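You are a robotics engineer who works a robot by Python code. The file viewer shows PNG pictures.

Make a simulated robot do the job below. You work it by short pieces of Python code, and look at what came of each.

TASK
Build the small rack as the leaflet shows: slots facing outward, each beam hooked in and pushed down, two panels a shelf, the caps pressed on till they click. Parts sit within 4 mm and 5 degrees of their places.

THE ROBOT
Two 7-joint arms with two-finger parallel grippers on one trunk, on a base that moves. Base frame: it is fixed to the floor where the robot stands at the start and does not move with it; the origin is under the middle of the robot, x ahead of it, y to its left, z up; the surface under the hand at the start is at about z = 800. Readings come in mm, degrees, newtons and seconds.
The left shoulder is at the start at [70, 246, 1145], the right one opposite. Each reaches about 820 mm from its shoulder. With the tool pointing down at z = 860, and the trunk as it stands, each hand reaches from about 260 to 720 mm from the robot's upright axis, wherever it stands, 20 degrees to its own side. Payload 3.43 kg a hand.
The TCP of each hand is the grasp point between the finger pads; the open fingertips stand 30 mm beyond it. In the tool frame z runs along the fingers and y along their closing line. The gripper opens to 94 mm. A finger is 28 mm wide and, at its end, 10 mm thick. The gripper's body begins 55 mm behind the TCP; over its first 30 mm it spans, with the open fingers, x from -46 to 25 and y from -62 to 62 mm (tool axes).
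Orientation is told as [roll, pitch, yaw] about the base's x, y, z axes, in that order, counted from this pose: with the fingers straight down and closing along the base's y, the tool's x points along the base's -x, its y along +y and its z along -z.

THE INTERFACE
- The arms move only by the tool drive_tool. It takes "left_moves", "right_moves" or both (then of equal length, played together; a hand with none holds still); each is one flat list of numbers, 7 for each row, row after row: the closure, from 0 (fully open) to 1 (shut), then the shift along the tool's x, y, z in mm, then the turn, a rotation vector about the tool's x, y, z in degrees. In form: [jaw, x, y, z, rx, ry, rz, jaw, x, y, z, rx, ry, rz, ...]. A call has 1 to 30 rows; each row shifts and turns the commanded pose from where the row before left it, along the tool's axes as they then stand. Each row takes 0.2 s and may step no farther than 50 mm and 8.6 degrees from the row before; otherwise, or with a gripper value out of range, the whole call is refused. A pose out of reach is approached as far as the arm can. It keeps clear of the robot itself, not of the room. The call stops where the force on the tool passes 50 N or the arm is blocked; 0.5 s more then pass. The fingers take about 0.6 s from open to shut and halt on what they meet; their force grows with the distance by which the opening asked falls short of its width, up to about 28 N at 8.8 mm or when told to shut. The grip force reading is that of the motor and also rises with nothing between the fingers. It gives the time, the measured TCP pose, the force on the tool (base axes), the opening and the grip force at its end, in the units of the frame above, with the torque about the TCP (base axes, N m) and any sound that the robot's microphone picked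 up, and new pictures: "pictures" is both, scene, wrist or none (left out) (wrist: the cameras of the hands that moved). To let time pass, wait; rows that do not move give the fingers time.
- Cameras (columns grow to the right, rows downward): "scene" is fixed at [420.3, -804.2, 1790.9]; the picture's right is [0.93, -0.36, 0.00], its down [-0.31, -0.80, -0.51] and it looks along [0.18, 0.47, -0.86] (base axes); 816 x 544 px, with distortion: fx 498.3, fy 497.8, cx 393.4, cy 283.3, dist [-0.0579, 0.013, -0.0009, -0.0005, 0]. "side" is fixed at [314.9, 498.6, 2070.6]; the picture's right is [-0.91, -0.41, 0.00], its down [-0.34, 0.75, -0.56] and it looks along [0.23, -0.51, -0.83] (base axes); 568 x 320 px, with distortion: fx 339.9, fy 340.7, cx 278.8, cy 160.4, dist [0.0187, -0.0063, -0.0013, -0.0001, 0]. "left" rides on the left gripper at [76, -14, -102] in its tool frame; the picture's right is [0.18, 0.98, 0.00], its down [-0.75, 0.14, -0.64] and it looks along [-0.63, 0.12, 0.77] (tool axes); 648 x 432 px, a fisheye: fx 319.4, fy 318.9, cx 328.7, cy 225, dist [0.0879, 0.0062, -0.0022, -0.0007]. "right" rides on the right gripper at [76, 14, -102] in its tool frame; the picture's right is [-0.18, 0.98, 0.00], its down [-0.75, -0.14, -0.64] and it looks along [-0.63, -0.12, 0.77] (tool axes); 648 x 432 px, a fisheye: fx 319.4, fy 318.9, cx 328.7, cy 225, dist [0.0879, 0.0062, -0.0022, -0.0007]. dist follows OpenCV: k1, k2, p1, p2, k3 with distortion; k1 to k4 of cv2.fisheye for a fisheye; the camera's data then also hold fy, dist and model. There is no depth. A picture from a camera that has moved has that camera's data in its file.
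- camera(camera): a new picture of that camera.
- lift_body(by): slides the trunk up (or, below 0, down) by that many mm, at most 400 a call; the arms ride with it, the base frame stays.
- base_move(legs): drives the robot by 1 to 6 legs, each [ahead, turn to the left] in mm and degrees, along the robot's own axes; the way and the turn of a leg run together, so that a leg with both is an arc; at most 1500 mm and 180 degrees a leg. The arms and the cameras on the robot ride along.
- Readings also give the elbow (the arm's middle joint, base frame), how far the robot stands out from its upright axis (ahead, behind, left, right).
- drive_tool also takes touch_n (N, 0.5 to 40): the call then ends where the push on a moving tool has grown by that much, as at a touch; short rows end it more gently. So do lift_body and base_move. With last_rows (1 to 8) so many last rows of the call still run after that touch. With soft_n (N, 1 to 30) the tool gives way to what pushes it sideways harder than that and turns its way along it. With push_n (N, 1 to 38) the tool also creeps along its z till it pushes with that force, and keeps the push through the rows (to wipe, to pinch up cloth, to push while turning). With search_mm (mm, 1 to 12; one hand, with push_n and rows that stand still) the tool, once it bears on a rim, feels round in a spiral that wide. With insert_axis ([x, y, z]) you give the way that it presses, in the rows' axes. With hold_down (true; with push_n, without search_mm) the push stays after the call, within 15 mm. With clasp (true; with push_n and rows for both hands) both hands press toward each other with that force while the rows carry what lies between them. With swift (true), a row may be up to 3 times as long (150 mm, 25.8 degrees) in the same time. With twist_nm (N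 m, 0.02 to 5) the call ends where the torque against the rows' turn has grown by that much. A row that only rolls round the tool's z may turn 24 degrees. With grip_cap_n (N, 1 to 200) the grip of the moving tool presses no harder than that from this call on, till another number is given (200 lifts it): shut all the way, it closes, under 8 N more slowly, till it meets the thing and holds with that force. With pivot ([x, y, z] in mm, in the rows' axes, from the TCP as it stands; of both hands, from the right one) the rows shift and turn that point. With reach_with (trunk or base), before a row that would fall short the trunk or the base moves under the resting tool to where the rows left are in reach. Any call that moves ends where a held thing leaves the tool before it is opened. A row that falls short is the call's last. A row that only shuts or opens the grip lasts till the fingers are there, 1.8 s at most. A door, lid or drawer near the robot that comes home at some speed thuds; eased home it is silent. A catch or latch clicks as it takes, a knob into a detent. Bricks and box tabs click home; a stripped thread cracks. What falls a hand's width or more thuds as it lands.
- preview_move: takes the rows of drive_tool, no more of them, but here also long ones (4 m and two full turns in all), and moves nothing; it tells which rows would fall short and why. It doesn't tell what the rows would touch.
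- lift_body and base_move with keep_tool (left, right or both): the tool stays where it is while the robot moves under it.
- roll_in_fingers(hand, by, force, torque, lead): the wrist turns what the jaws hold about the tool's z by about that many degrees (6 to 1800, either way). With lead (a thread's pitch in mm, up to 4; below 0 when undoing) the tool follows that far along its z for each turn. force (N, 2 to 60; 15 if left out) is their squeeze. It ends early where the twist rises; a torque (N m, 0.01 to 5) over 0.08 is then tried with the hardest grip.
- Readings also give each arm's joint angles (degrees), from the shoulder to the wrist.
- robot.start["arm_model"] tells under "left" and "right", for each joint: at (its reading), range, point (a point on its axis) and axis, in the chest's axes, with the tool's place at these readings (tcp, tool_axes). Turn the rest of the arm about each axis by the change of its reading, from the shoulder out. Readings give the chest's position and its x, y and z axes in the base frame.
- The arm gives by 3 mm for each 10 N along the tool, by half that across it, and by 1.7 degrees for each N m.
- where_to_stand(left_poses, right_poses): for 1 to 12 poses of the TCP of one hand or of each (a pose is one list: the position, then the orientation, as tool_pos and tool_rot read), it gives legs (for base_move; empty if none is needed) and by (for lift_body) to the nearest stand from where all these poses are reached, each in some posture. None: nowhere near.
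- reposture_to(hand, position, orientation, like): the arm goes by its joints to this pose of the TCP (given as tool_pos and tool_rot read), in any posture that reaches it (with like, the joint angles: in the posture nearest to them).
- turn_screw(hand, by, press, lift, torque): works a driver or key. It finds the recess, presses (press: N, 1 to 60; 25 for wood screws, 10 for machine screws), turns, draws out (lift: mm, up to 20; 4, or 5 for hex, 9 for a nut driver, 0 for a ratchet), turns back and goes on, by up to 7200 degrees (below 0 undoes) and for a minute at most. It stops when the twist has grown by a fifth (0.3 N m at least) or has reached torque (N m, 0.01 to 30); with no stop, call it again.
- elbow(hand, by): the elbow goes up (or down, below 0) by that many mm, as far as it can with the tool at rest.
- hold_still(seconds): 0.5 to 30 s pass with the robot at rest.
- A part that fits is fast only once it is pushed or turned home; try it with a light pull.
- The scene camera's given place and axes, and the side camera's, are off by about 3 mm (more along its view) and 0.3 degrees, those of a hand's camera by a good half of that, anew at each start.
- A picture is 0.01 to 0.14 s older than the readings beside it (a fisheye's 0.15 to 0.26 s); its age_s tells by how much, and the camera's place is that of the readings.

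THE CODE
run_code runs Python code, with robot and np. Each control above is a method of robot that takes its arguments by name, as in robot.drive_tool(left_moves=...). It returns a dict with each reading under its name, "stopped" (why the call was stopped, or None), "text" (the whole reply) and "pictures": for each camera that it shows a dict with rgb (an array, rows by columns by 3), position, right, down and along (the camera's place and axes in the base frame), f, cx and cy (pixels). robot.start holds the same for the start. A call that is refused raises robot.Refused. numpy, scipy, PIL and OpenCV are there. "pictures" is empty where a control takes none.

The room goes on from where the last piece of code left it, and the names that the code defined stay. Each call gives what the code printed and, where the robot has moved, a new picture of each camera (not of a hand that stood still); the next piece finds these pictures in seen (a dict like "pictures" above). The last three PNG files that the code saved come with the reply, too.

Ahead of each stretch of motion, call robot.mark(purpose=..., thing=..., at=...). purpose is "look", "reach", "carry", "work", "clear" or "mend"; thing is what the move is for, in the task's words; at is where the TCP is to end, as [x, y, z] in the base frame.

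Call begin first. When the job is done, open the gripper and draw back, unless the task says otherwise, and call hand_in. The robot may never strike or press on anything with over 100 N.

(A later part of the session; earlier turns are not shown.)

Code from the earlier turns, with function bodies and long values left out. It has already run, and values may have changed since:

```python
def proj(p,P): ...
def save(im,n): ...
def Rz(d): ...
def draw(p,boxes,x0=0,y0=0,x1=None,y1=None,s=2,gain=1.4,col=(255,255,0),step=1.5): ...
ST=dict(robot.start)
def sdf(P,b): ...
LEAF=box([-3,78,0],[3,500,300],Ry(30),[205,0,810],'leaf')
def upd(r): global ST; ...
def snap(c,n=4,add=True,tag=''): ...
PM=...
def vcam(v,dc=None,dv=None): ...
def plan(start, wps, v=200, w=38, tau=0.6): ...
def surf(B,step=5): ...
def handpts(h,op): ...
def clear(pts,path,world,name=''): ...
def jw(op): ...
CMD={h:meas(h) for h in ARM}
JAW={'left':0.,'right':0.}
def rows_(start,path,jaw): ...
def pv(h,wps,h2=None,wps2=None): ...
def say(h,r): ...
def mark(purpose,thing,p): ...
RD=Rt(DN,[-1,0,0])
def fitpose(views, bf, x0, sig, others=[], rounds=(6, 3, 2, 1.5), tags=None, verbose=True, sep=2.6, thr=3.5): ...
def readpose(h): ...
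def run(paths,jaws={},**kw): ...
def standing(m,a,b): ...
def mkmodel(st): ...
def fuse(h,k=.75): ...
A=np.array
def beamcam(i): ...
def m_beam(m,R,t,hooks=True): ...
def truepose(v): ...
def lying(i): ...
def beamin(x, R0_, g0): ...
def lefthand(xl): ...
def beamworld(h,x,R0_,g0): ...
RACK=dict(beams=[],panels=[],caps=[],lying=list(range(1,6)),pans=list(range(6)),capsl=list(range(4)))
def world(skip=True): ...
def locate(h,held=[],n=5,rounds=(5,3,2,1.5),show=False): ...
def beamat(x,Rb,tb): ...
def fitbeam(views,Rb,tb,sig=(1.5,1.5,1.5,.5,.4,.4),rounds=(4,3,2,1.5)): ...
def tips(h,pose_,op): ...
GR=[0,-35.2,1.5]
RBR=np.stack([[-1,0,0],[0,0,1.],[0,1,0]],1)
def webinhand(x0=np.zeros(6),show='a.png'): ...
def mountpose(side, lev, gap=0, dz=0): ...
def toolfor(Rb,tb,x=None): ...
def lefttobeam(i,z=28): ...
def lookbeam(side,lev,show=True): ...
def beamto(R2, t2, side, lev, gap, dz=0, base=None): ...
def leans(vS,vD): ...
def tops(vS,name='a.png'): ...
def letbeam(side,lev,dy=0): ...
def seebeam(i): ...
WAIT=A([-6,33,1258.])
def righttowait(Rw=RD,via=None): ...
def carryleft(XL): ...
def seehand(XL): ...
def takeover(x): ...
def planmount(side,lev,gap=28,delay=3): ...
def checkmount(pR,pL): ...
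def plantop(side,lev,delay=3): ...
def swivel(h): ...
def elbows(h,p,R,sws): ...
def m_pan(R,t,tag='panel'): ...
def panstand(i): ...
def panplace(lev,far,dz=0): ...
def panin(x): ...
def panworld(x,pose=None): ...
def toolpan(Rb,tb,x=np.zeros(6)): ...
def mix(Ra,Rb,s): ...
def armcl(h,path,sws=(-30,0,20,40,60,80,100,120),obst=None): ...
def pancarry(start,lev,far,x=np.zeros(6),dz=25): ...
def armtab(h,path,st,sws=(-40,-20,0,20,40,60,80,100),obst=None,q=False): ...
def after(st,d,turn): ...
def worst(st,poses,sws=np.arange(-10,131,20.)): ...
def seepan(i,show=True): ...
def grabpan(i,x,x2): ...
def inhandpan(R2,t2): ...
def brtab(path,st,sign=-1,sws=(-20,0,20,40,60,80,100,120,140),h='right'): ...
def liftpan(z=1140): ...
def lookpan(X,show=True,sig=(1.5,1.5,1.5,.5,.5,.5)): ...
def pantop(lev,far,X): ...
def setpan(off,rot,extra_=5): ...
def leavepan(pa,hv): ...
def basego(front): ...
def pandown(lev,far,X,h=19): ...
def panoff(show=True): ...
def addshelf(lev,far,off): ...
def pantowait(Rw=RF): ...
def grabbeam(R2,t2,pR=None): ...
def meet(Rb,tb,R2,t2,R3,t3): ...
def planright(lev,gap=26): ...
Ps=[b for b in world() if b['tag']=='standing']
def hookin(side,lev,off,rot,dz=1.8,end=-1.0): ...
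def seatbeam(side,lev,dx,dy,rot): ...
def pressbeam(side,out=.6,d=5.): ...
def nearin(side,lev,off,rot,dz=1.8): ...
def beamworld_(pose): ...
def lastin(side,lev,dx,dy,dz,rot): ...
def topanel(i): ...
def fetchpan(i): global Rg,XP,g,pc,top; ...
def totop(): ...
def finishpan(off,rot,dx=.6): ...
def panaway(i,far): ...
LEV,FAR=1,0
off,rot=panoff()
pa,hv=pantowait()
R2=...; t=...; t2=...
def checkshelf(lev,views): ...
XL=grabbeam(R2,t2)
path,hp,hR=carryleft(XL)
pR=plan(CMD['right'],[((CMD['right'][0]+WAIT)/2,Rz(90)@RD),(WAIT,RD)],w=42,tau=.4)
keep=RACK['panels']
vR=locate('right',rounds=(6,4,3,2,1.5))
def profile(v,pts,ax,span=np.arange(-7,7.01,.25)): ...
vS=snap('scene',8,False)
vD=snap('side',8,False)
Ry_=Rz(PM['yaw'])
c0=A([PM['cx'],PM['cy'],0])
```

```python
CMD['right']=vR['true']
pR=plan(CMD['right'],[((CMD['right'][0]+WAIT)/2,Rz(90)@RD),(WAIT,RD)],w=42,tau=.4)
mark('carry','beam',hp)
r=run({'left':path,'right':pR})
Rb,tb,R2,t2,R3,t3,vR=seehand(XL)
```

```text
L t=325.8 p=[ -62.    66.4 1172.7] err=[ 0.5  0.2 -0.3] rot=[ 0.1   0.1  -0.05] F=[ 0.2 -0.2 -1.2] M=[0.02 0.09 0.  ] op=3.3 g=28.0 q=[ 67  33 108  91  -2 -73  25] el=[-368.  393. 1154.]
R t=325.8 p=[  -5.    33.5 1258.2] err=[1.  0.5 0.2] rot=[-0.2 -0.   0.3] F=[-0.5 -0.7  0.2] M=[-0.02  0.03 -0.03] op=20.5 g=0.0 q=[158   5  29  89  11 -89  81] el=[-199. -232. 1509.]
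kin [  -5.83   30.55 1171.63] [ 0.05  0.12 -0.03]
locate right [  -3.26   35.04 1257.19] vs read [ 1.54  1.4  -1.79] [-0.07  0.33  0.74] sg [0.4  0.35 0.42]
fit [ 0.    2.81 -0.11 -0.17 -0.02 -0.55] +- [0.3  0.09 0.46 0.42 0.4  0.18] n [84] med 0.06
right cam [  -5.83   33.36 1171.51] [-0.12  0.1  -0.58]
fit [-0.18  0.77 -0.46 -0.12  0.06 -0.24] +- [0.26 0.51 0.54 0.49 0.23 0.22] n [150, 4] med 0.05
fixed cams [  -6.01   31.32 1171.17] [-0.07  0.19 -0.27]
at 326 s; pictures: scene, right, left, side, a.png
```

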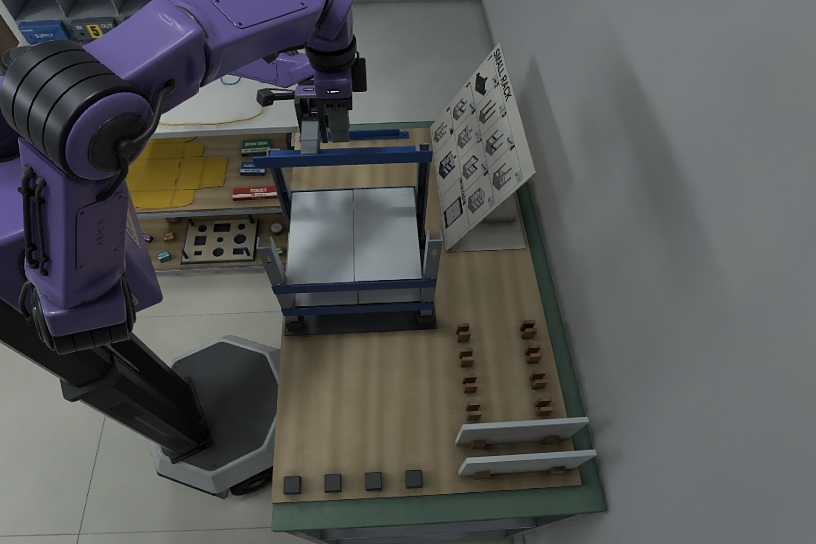

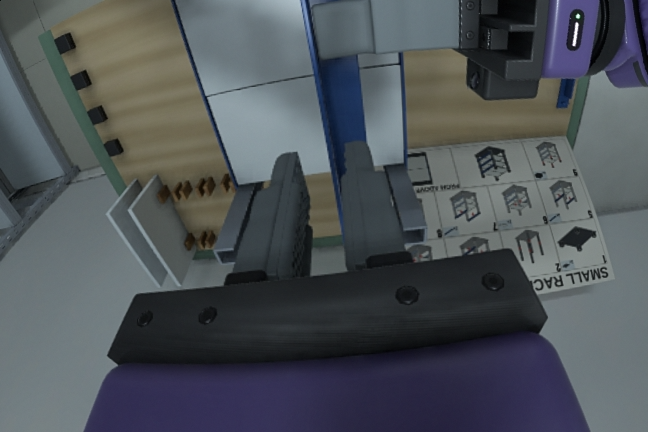

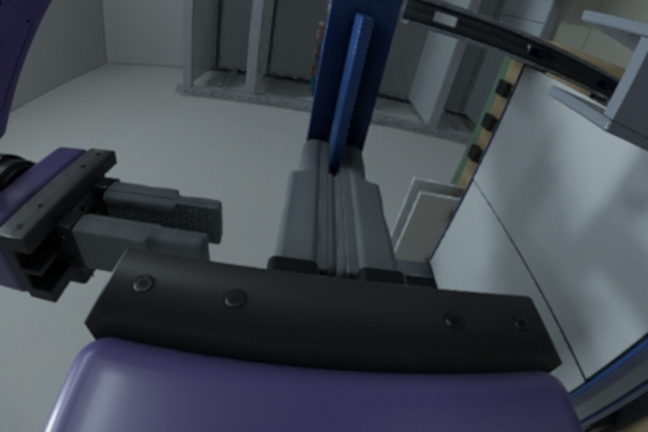

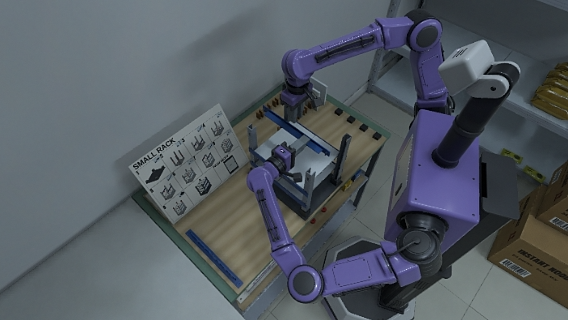

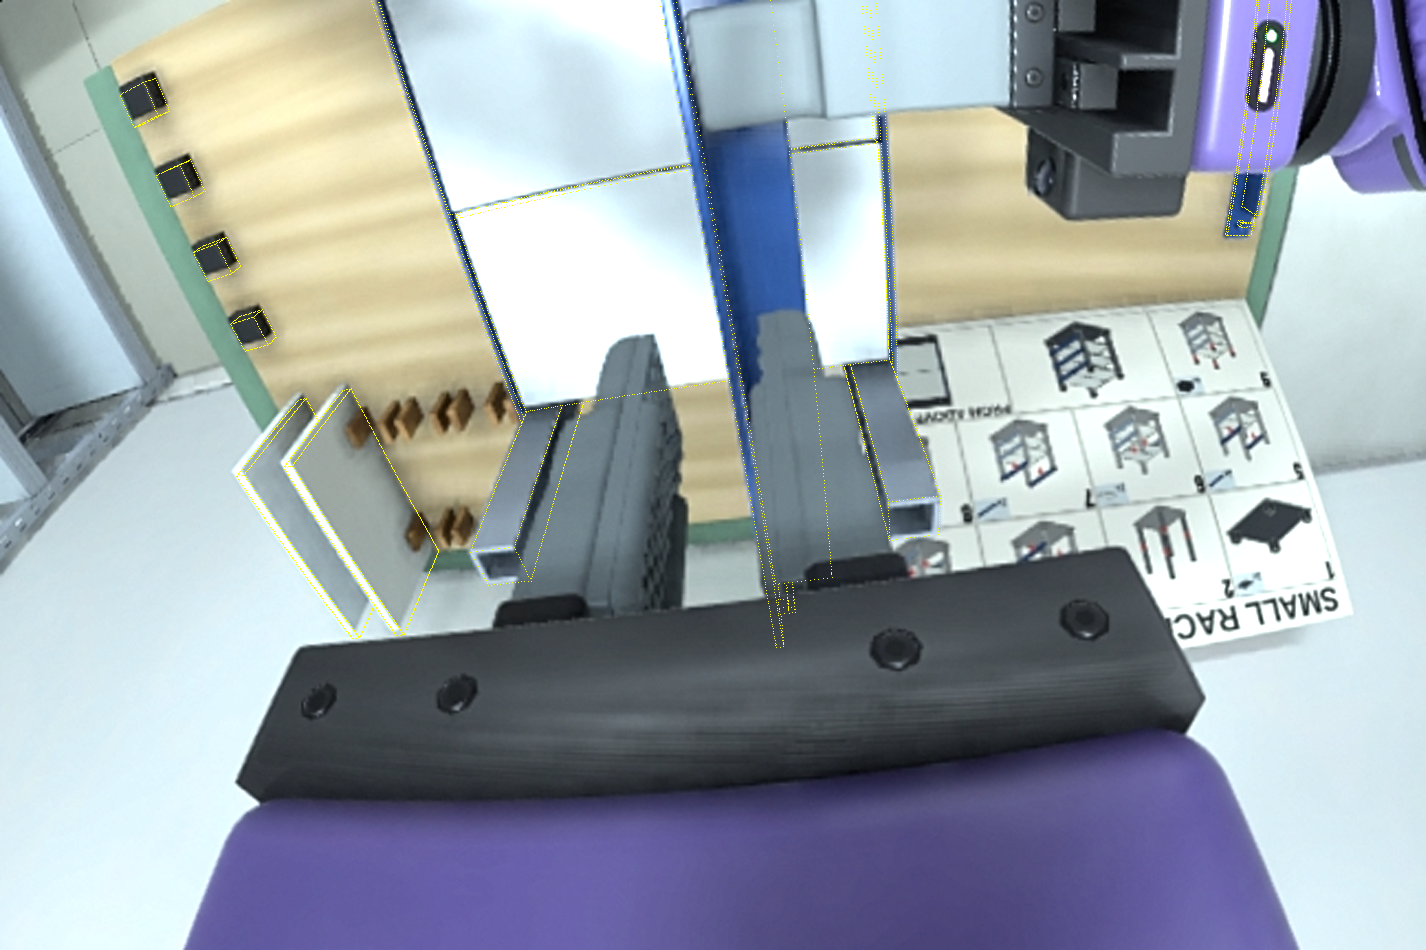

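```python
def settle(): upd(robot.hold_still(seconds=.5))
settle();say('right',ST)
Rb,tb,R2,t2,R3,t3,vR=seehand(XL)
```

```text
R t=326.3 p=[  -4.9   33.7 1258.2] err=[-1.6 -1.3  1. ] rot=[ 0.05 -0.33 -0.65] F=[ 0.7 -0.2  0.5] M=[ 0.    0.02 -0.01] op=20.5 g=0.1 q=[158   5  29  89  11 -89  81] el=[-199. -232. 1509.]
kin [  -5.8    30.62 1171.62] [ 0.05  0.13 -0.02]
locate right [  -4.8    33.86 1258.9 ] vs read [-0.21 -0.   -0.07] [ 0.01  0.05 -0.07] sg [0.32 0.32 0.39]
fit [ 0.    1.62  0.01  0.    0.02 -0.06] +- [0.3  0.09 0.46 0.42 0.39 0.14] n [109] med 0.04
right cam [  -5.8    32.24 1171.63] [ 0.05  0.14 -0.08]
fit [-0.27  0.77 -0.43 -0.12  0.06 -0.24] +- [0.26 0.51 0.54 0.49 0.23 0.22] n [150, 4] med 0.05
fixed cams [  -6.06   31.39 1171.19] [-0.08  0.18 -0.26]
at 326 s; pictures: scene, side, a.png
```

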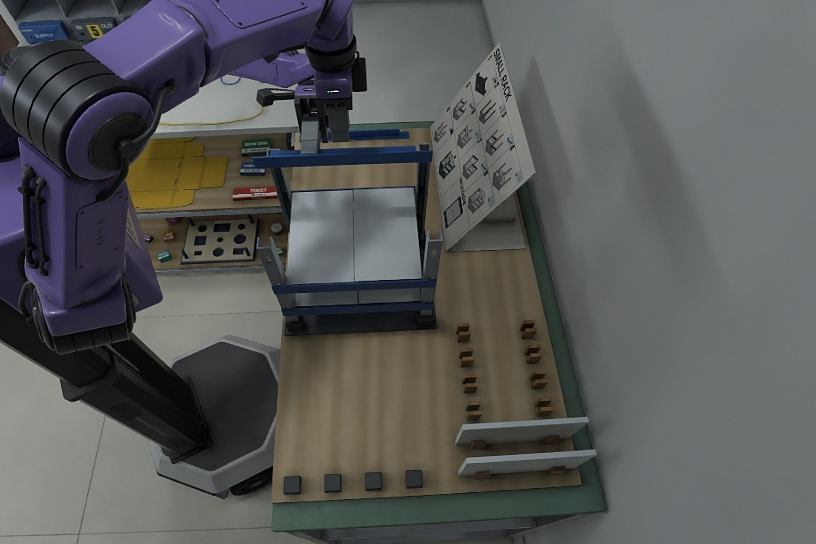

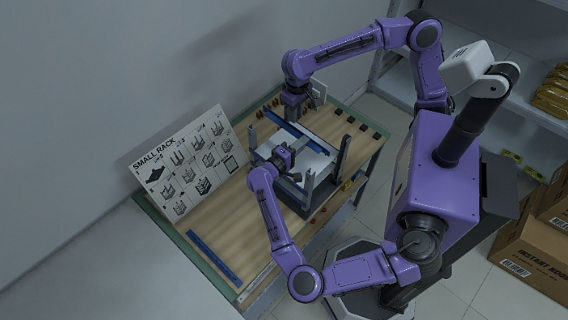

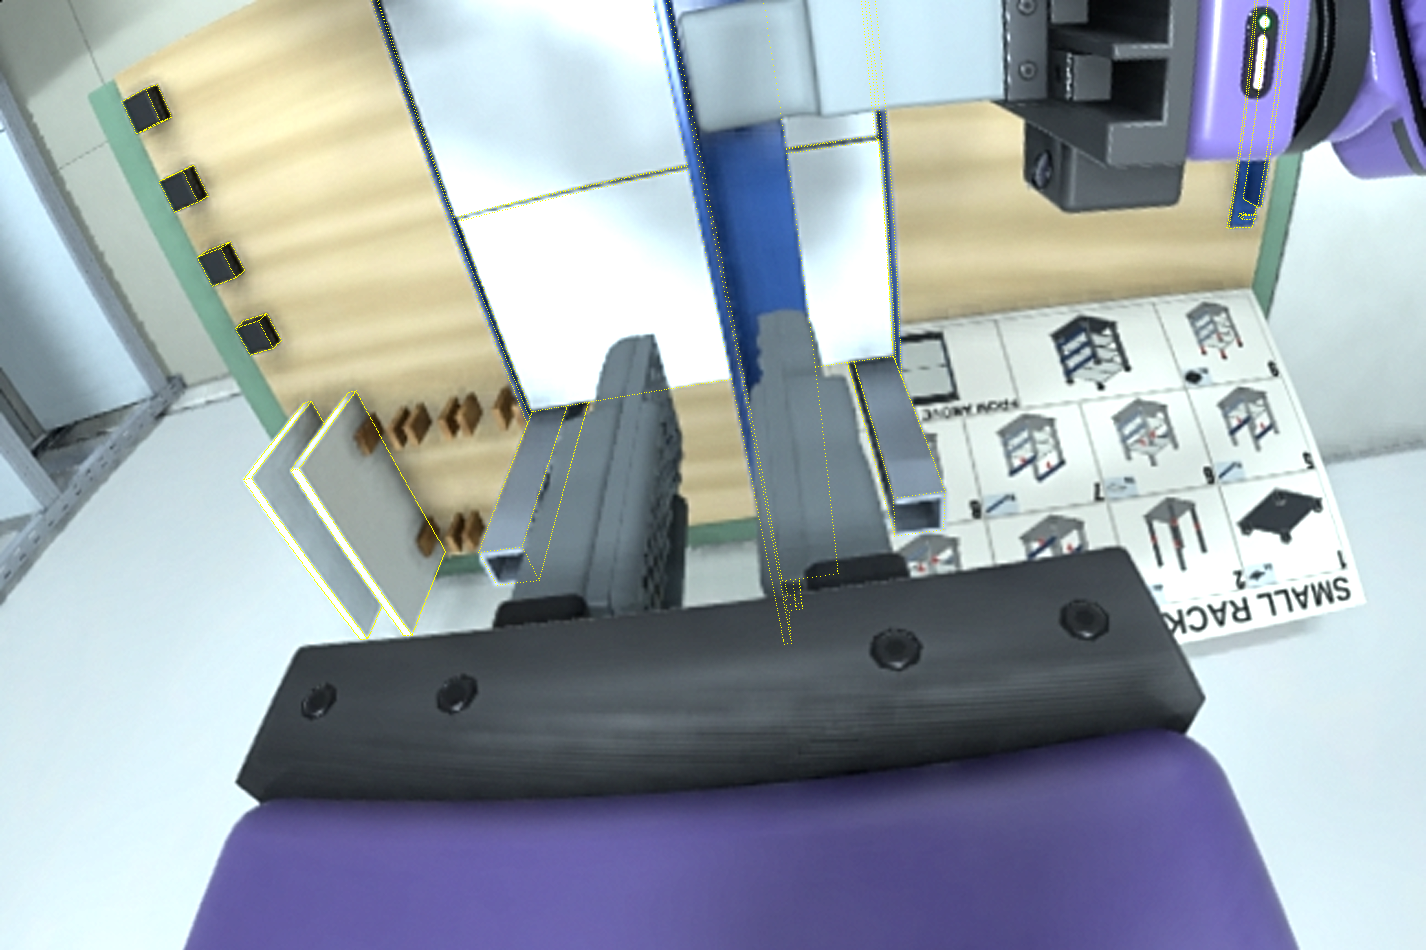

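```python
_run=run
def run(paths,jaws={},**kw):
    n=max(len(p) for p in paths.values())
    if 3<n<30 and not kw and not(len(paths)==1 and all(np.allclose(p[-1][0],p[-2][0]) for p in paths.values())):
        paths={h:list(p)+[p[-1]]*(n+1-len(p)) for h,p in paths.items()}
    return _run(paths,jaws,**kw)
x,th,Rh=meet(Rb,tb,R2,t2,R3,t3)
if abs(x[1])<2.5 and abs(x[2])<2.5 and abs(ST['right_wrist_force'][2])<2.5:
    if takeover(x):
        x=webinhand(A([0,0,-1,0,0,0.]),show=None)
        CMD['left']=readpose('left');CMD['right']=readpose('right');p,R=CMD['right']
        XR=A([(R.T@(th-p))[0],0,x[2]+.2,0,0,0]);print('XR',XR)
        pL=lefttobeam(5);pR=planright(2,28);checkmount(pR,pL);clear(handpts('left',22),pL,world()+[LEAF],'left');n=max(len(pL),len(pR))
        pv('right',pR+[pR[-1]]*(n-len(pR)),'left',pL+[pL[-1]]*(n-len(pL)))
        pts=surf(m_beam(PM,*beamin(XR,RBR,GR)));print([int(min(sdf(pts@R.T+p,b).min() for b in Ps)) for p,R in pR])
```

```text
R t=327.9 p=[  -5.7   34.4 1204.9] err=[ 0.1  0.4 -1.8] rot=[0.39 0.05 0.22] F=[ 0.6 -0.3  0.2] M=[-0.    0.01  0.04] op=20.5 g=0.1 q=[156   5  28  94   6 -78  78] el=[-190. -229. 1500.]
fit [ 0.   -0.03  0.82  0.03 -0.   -0.04] +- [0.1  0.18 0.63 0.29 0.3  0.27] n [35] med 0.06
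at [ 0.57 -0.23 -0.68]
R t=328.5 p=[  -5.5   31.4 1204.3] err=[ 0.3 -2.6 -1.6] rot=[0.39 0.05 0.22] F=[ 0.5 -0.  -0.2] M=[-0.    0.01 -0.03] op=2.4 g=27.8 q=[156   5  28  95   6 -78  78] el=[-190. -229. 1500.]
L t=329.1 p=[ -61.6   66.7 1172.4] err=[ 0.6 -0.2 -0.4] rot=[ 0.05 -0.53 -0.03] F=[-0.   0.1  0. ] M=[ 0.03  0.01 -0.01] op=22.3 g=0.0 q=[ 67  33 108  91  -2 -73  25] el=[-367.  391. 1158.]
   >> left_mean force: [-0.28, -0.08, -0.35]
   >> right_mean force: [0.18, 0.07, 0.22]
R t=329.1 p=[  -6.6   32.  1205.1] err=[-0.8 -1.9 -0.8] rot=[0.39 0.05 0.22] F=[ 0.1 -0.3  0.1] M=[-0.02 -0.01  0.04] op=2.4 g=27.7 q=[156   5  28  95   6 -78  78] el=[-190. -229. 1500.]
fit [ 0.   -0.05 -0.71 -0.13 -0.02 -0.3 ] +- [0.1  0.17 0.59 0.26 0.3  0.14] n [140] med 0.17
XR [-0.64  0.   -0.51  0.    0.    0.  ]
clear beam 11 {'standing': (6.6, 10, [124.0, 24.0, 32.0])}
clear hand 11 {}
[(7, 28), (17, 36), (75, 75), (152, 133), (230, 207), (308, 286), (378, 353), (433, 404), (473, 441), (505, 474), (526, 499)]
clear left 20 {'ledge': (12.4, 19, [-8.0, 11.0, 30.0])}
preview right every row is in reach
[55, 59, 75, 63, 34, 29, 28, 17, 10, 7, 6]
at 329 s; pictures: scene, right, left, side, a.png
```

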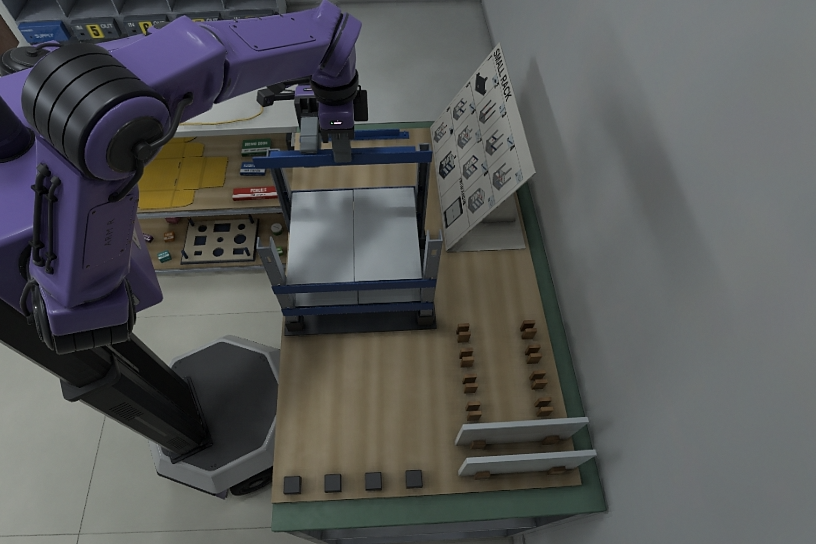

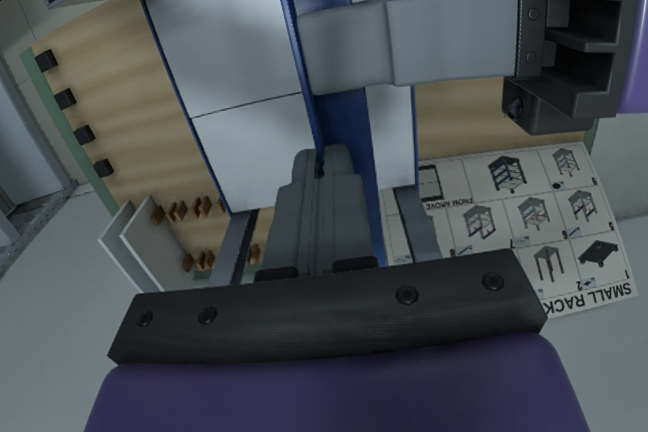

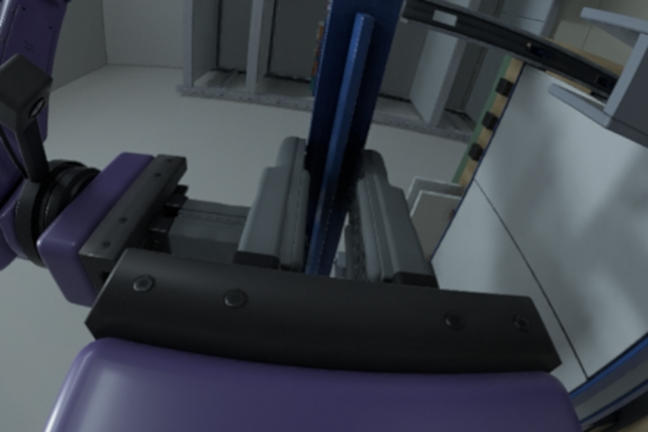

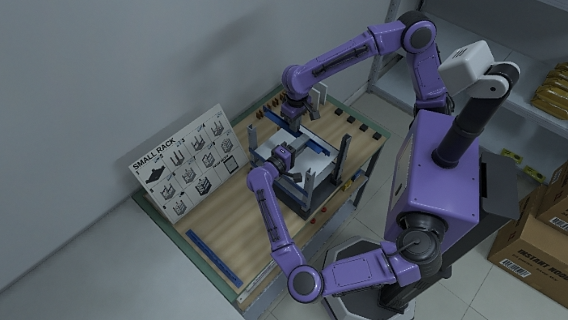

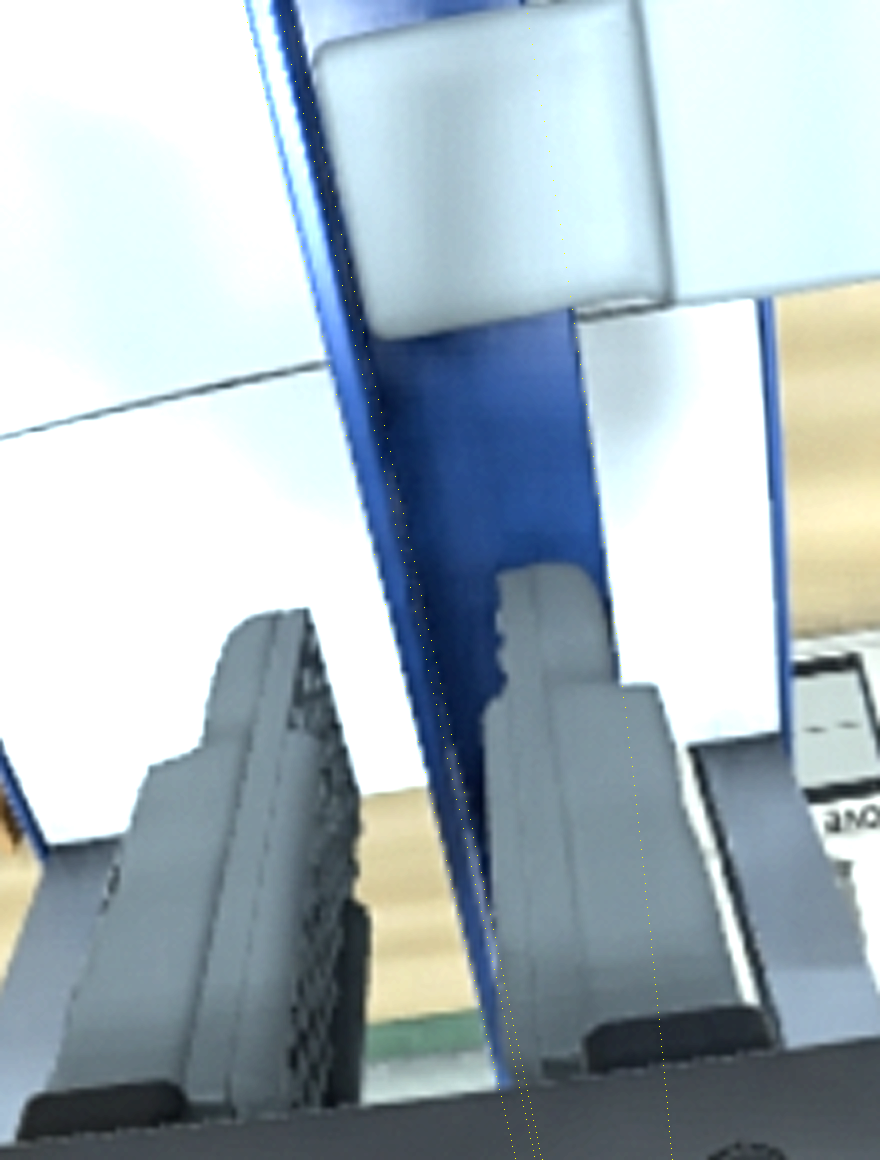

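```python
mark('carry','beam',pR[-1][0]);r=run({'right':pR,'left':pL});print(swivel('right'))
R2,t2,vR,vS,vD=lookbeam(-1,2);print('read off',beamworld_(readpose('right'))-mountpose(-1,2)[1])
```

```text
R t=333.5 p=[  -1.4 -139.  1127.4] err=[-0.7  2.6 -0.8] rot=[-0.2  -0.1  -0.31] F=[-0.3 -0.4  0.2] M=[-0.    0.01 -0.01] op=2.4 g=27.9 q=[164  37  16 122 -28 -71  81] el=[-165. -392. 1466.]
L t=333.5 p=[-64.5 471.1 870.5] err=[-1.7  0.1 -2. ] rot=[-0.2   0.2   0.09] F=[-0.7 -0.5  0.1] M=[-0.01 -0.01  0.  ] op=22.3 g=0.0 q=[ 73  36  86  52 -68 -84  17] el=[-372.  401. 1174.]
(np.float64(140.0), np.float64(3.206202796073639))
locate right [  -1.07 -140.19 1127.85] vs read [ 0.71 -0.56 -0.76] [ 0.01  0.07 -0.13] sg [0.33 0.2  0.14]
kin  off [ -0.48 -26.7    1.45] [-0.21  0.02 -0.46]
fit [-2.22 -0.12  0.11 -0.01  0.1   0.04] +- [0.44 0.48 0.75 0.3  0.24 0.16] n [83, 1] med 0.05
seen off [ -2.7  -26.81   1.56] [-0.22  0.12 -0.42]
read off [ -1.14 -26.14   2.21]
at 334 s; pictures: scene, right, left, side, b.png, a.png
```

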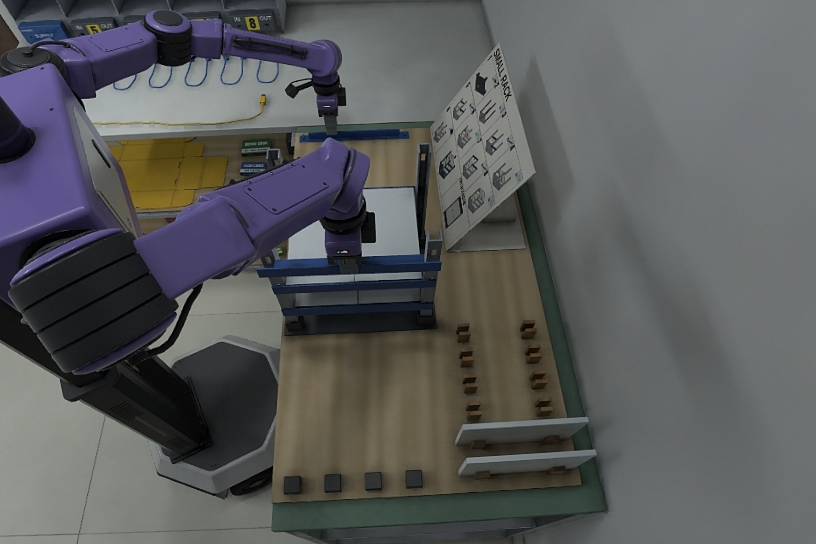

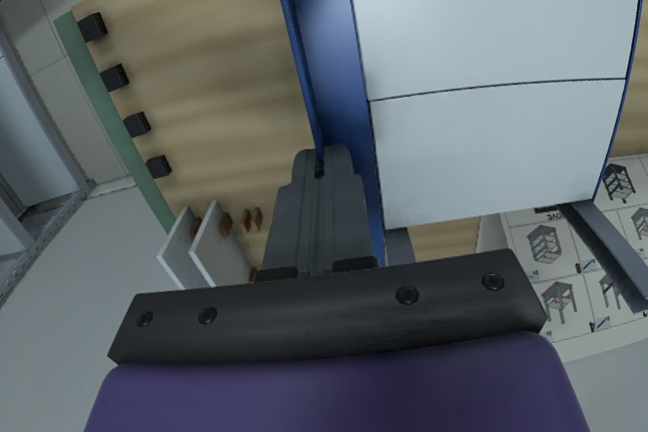

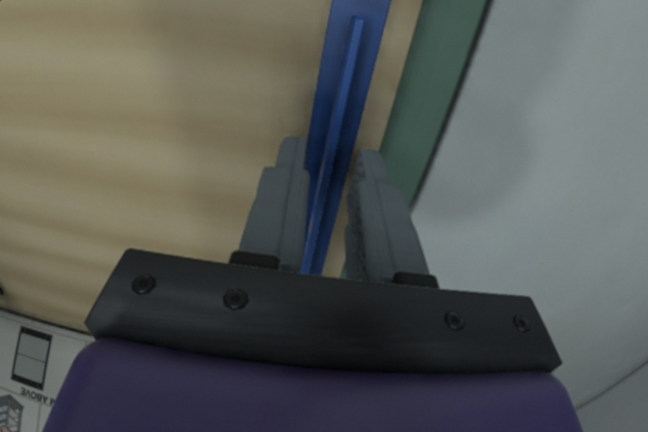

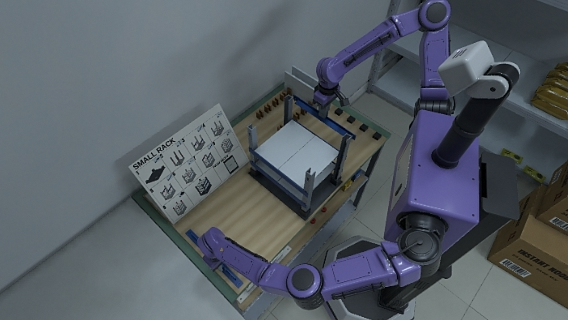

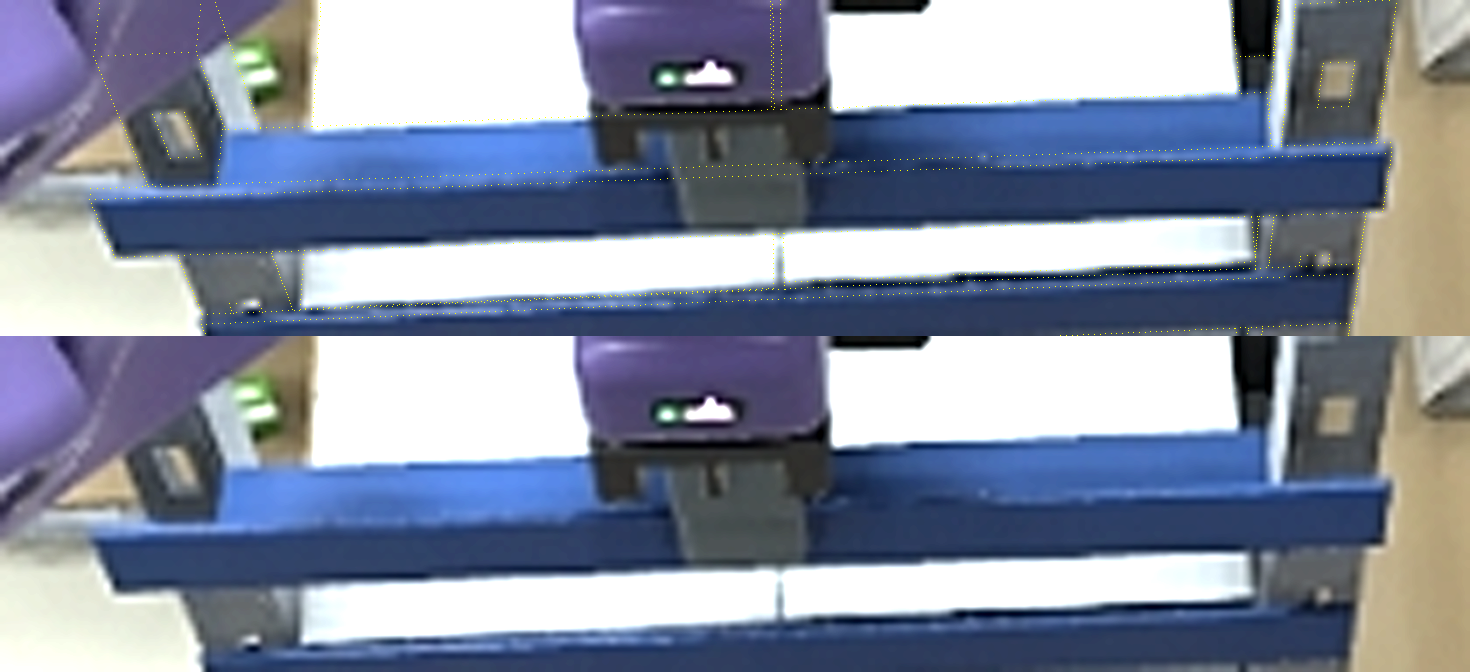

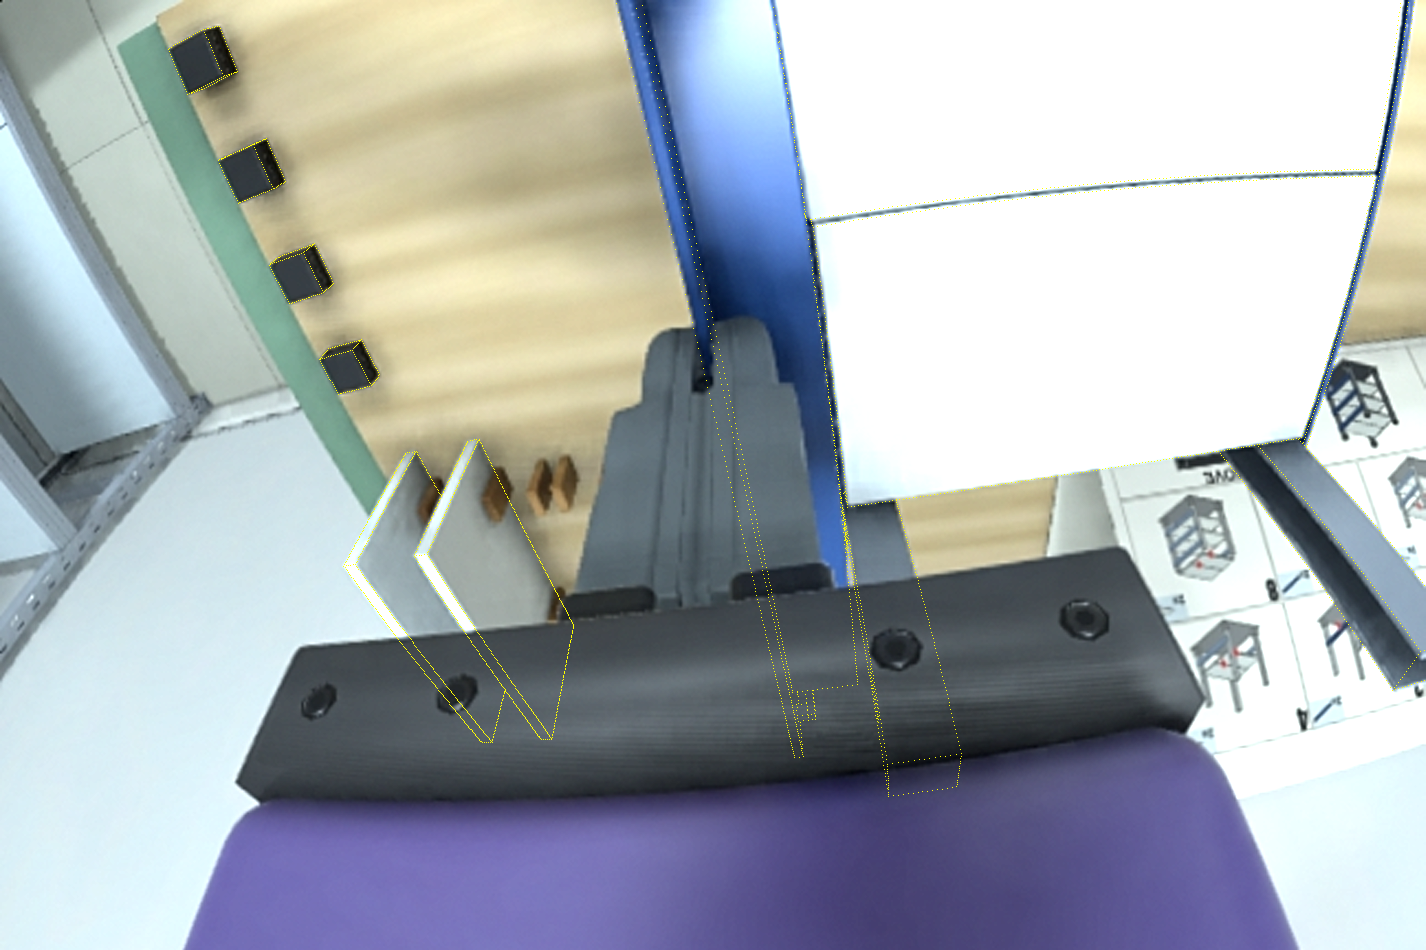

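```python
XR[0]=1.2
R2,t2,vR,vS,vD=nearin(-1,2,[-2.6,-26.7,1.6],[-.2,.08,-.44],dz=1.7)
```

```text
R t=335.4 p=[   1.2 -124.2 1127.1] err=[-0.2 -0.1 -0.9] rot=[ 0.21 -0.34  0.21] F=[ 0.8 -0.5  0.2] M=[0.01 0.03 0.01] op=2.4 g=28.3 q=[161  35  19 120 -27 -70  81] el=[-160. -380. 1471.]
locate right [   1.19 -124.6  1126.71] vs read [ 0.24 -0.46 -1.57] [-0.09  0.06 -0.15] sg [0.28 0.19 0.12]
kin  off [  0.17 -10.87   0.29] [ 0.16 -0.34 -0.03]
fit [ 0.31  0.07 -0.06 -0.   -0.01  0.01] +- [0.43 0.53 0.83 0.3  0.25 0.16] n [92, 0] med 0.04
seen off [  0.48 -10.8    0.23] [ 0.16 -0.34 -0.02]
read off [ -0.03 -10.36   1.86]
at 335 s; pictures: scene, right, side, b.png, a.png
```

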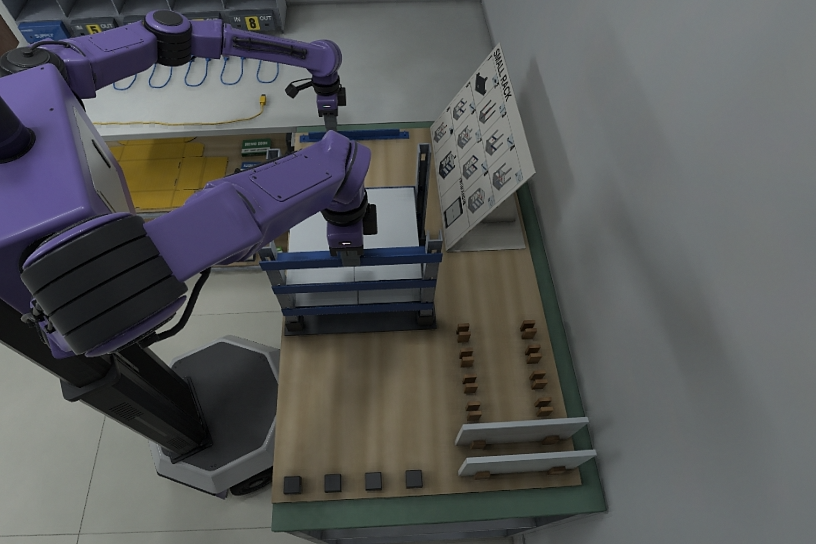

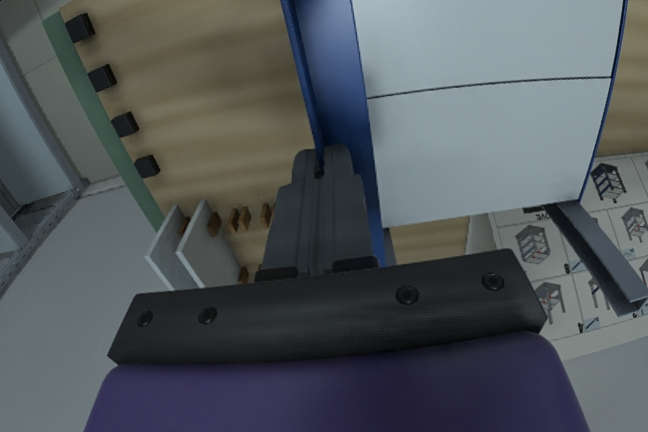

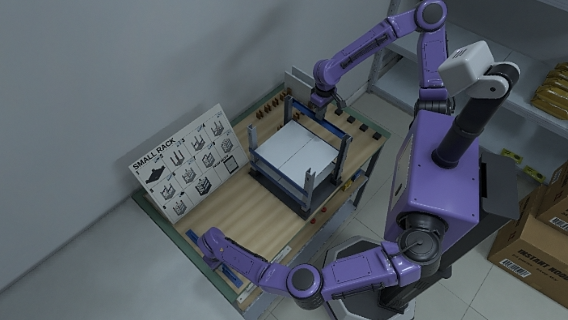

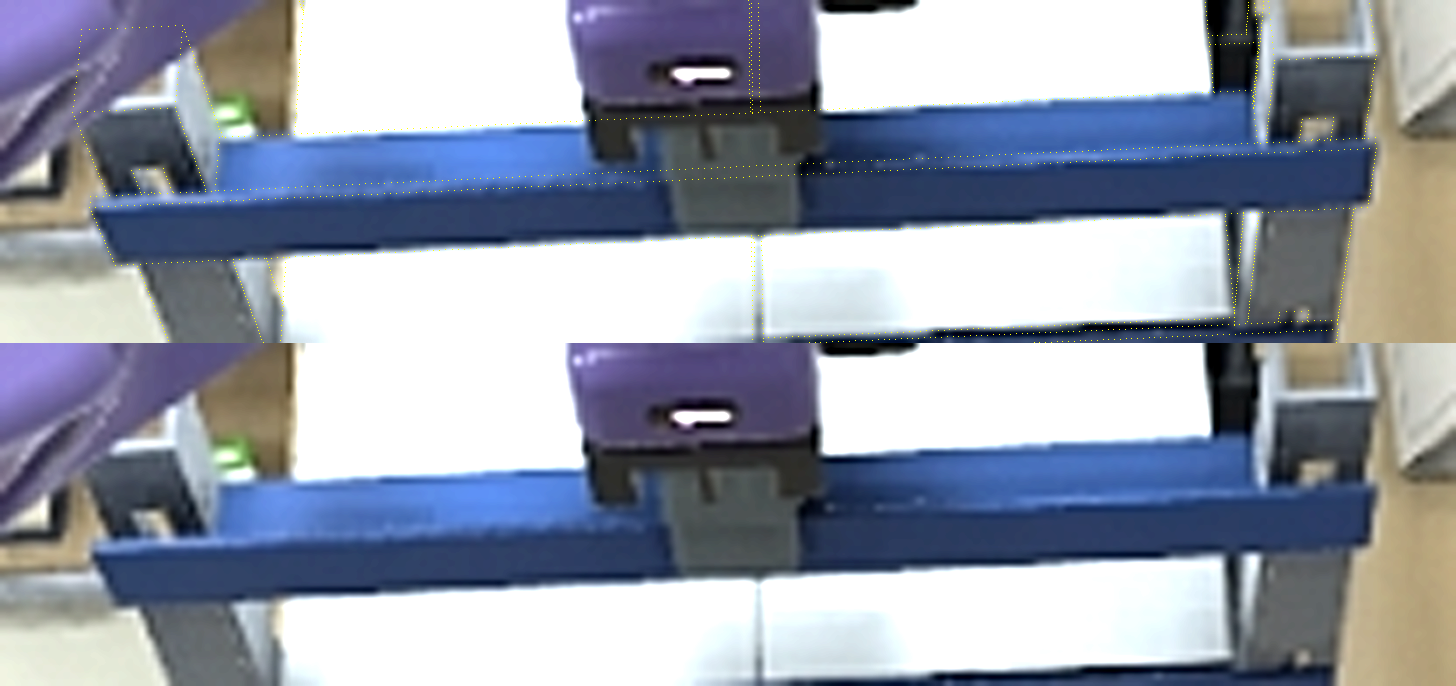

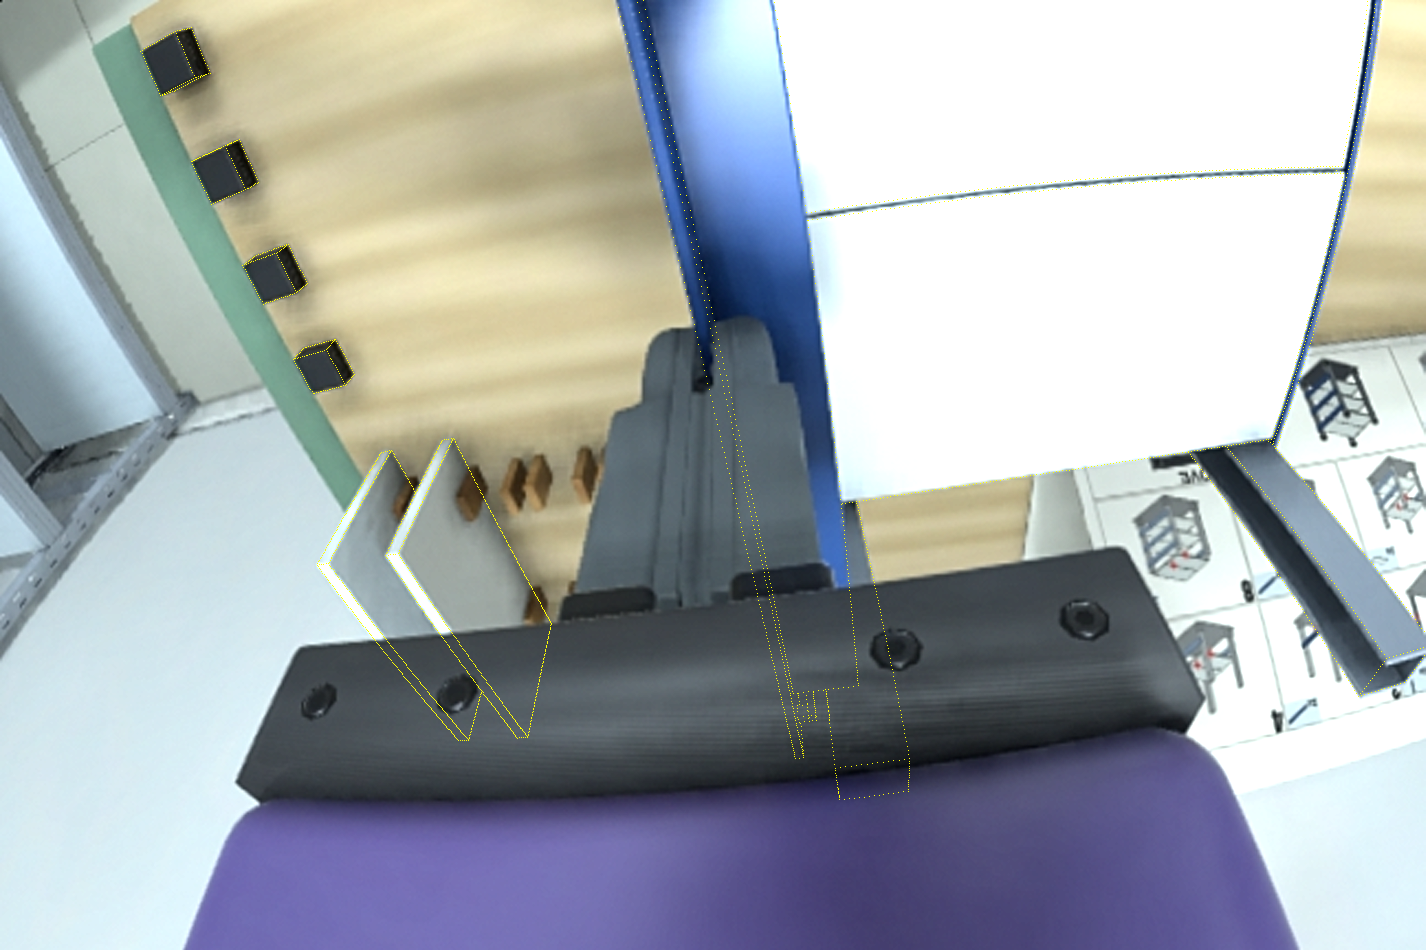

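```python
R2,t2,vR,vS,vD=lastin(-1,2,-.2,12.,1.3,[-.1,.3,0])
```

```text
R t=337.2 p=[   0.3 -114.4 1127.7] err=[-0.6 -1.8 -0.3] rot=[-0.36  0.24  0.22] F=[0.4 0.1 0.2] M=[-0.02 -0.02  0.01] op=2.4 g=27.9 q=[160  33  20 119 -25 -70  82] el=[-155. -369. 1474.]
locate right [   1.4  -114.74 1128.08] vs read [ 0.95 -0.56 -0.68] [-0.03  0.01 -0.18] sg [0.3  0.19 0.11]
kin  off [ 0.04 -1.34  1.69] [-0.37  0.21 -0.02]
fit [-0.02  0.24  0.16 -0.    0.06 -0.03] +- [0.43 0.54 0.81 0.3  0.25 0.17] n [92, 0] med 0.08
seen off [ 0.03 -1.09  1.85] [-0.37  0.28 -0.05]
at 337 s; pictures: scene, right, side, b.png, a.png
```

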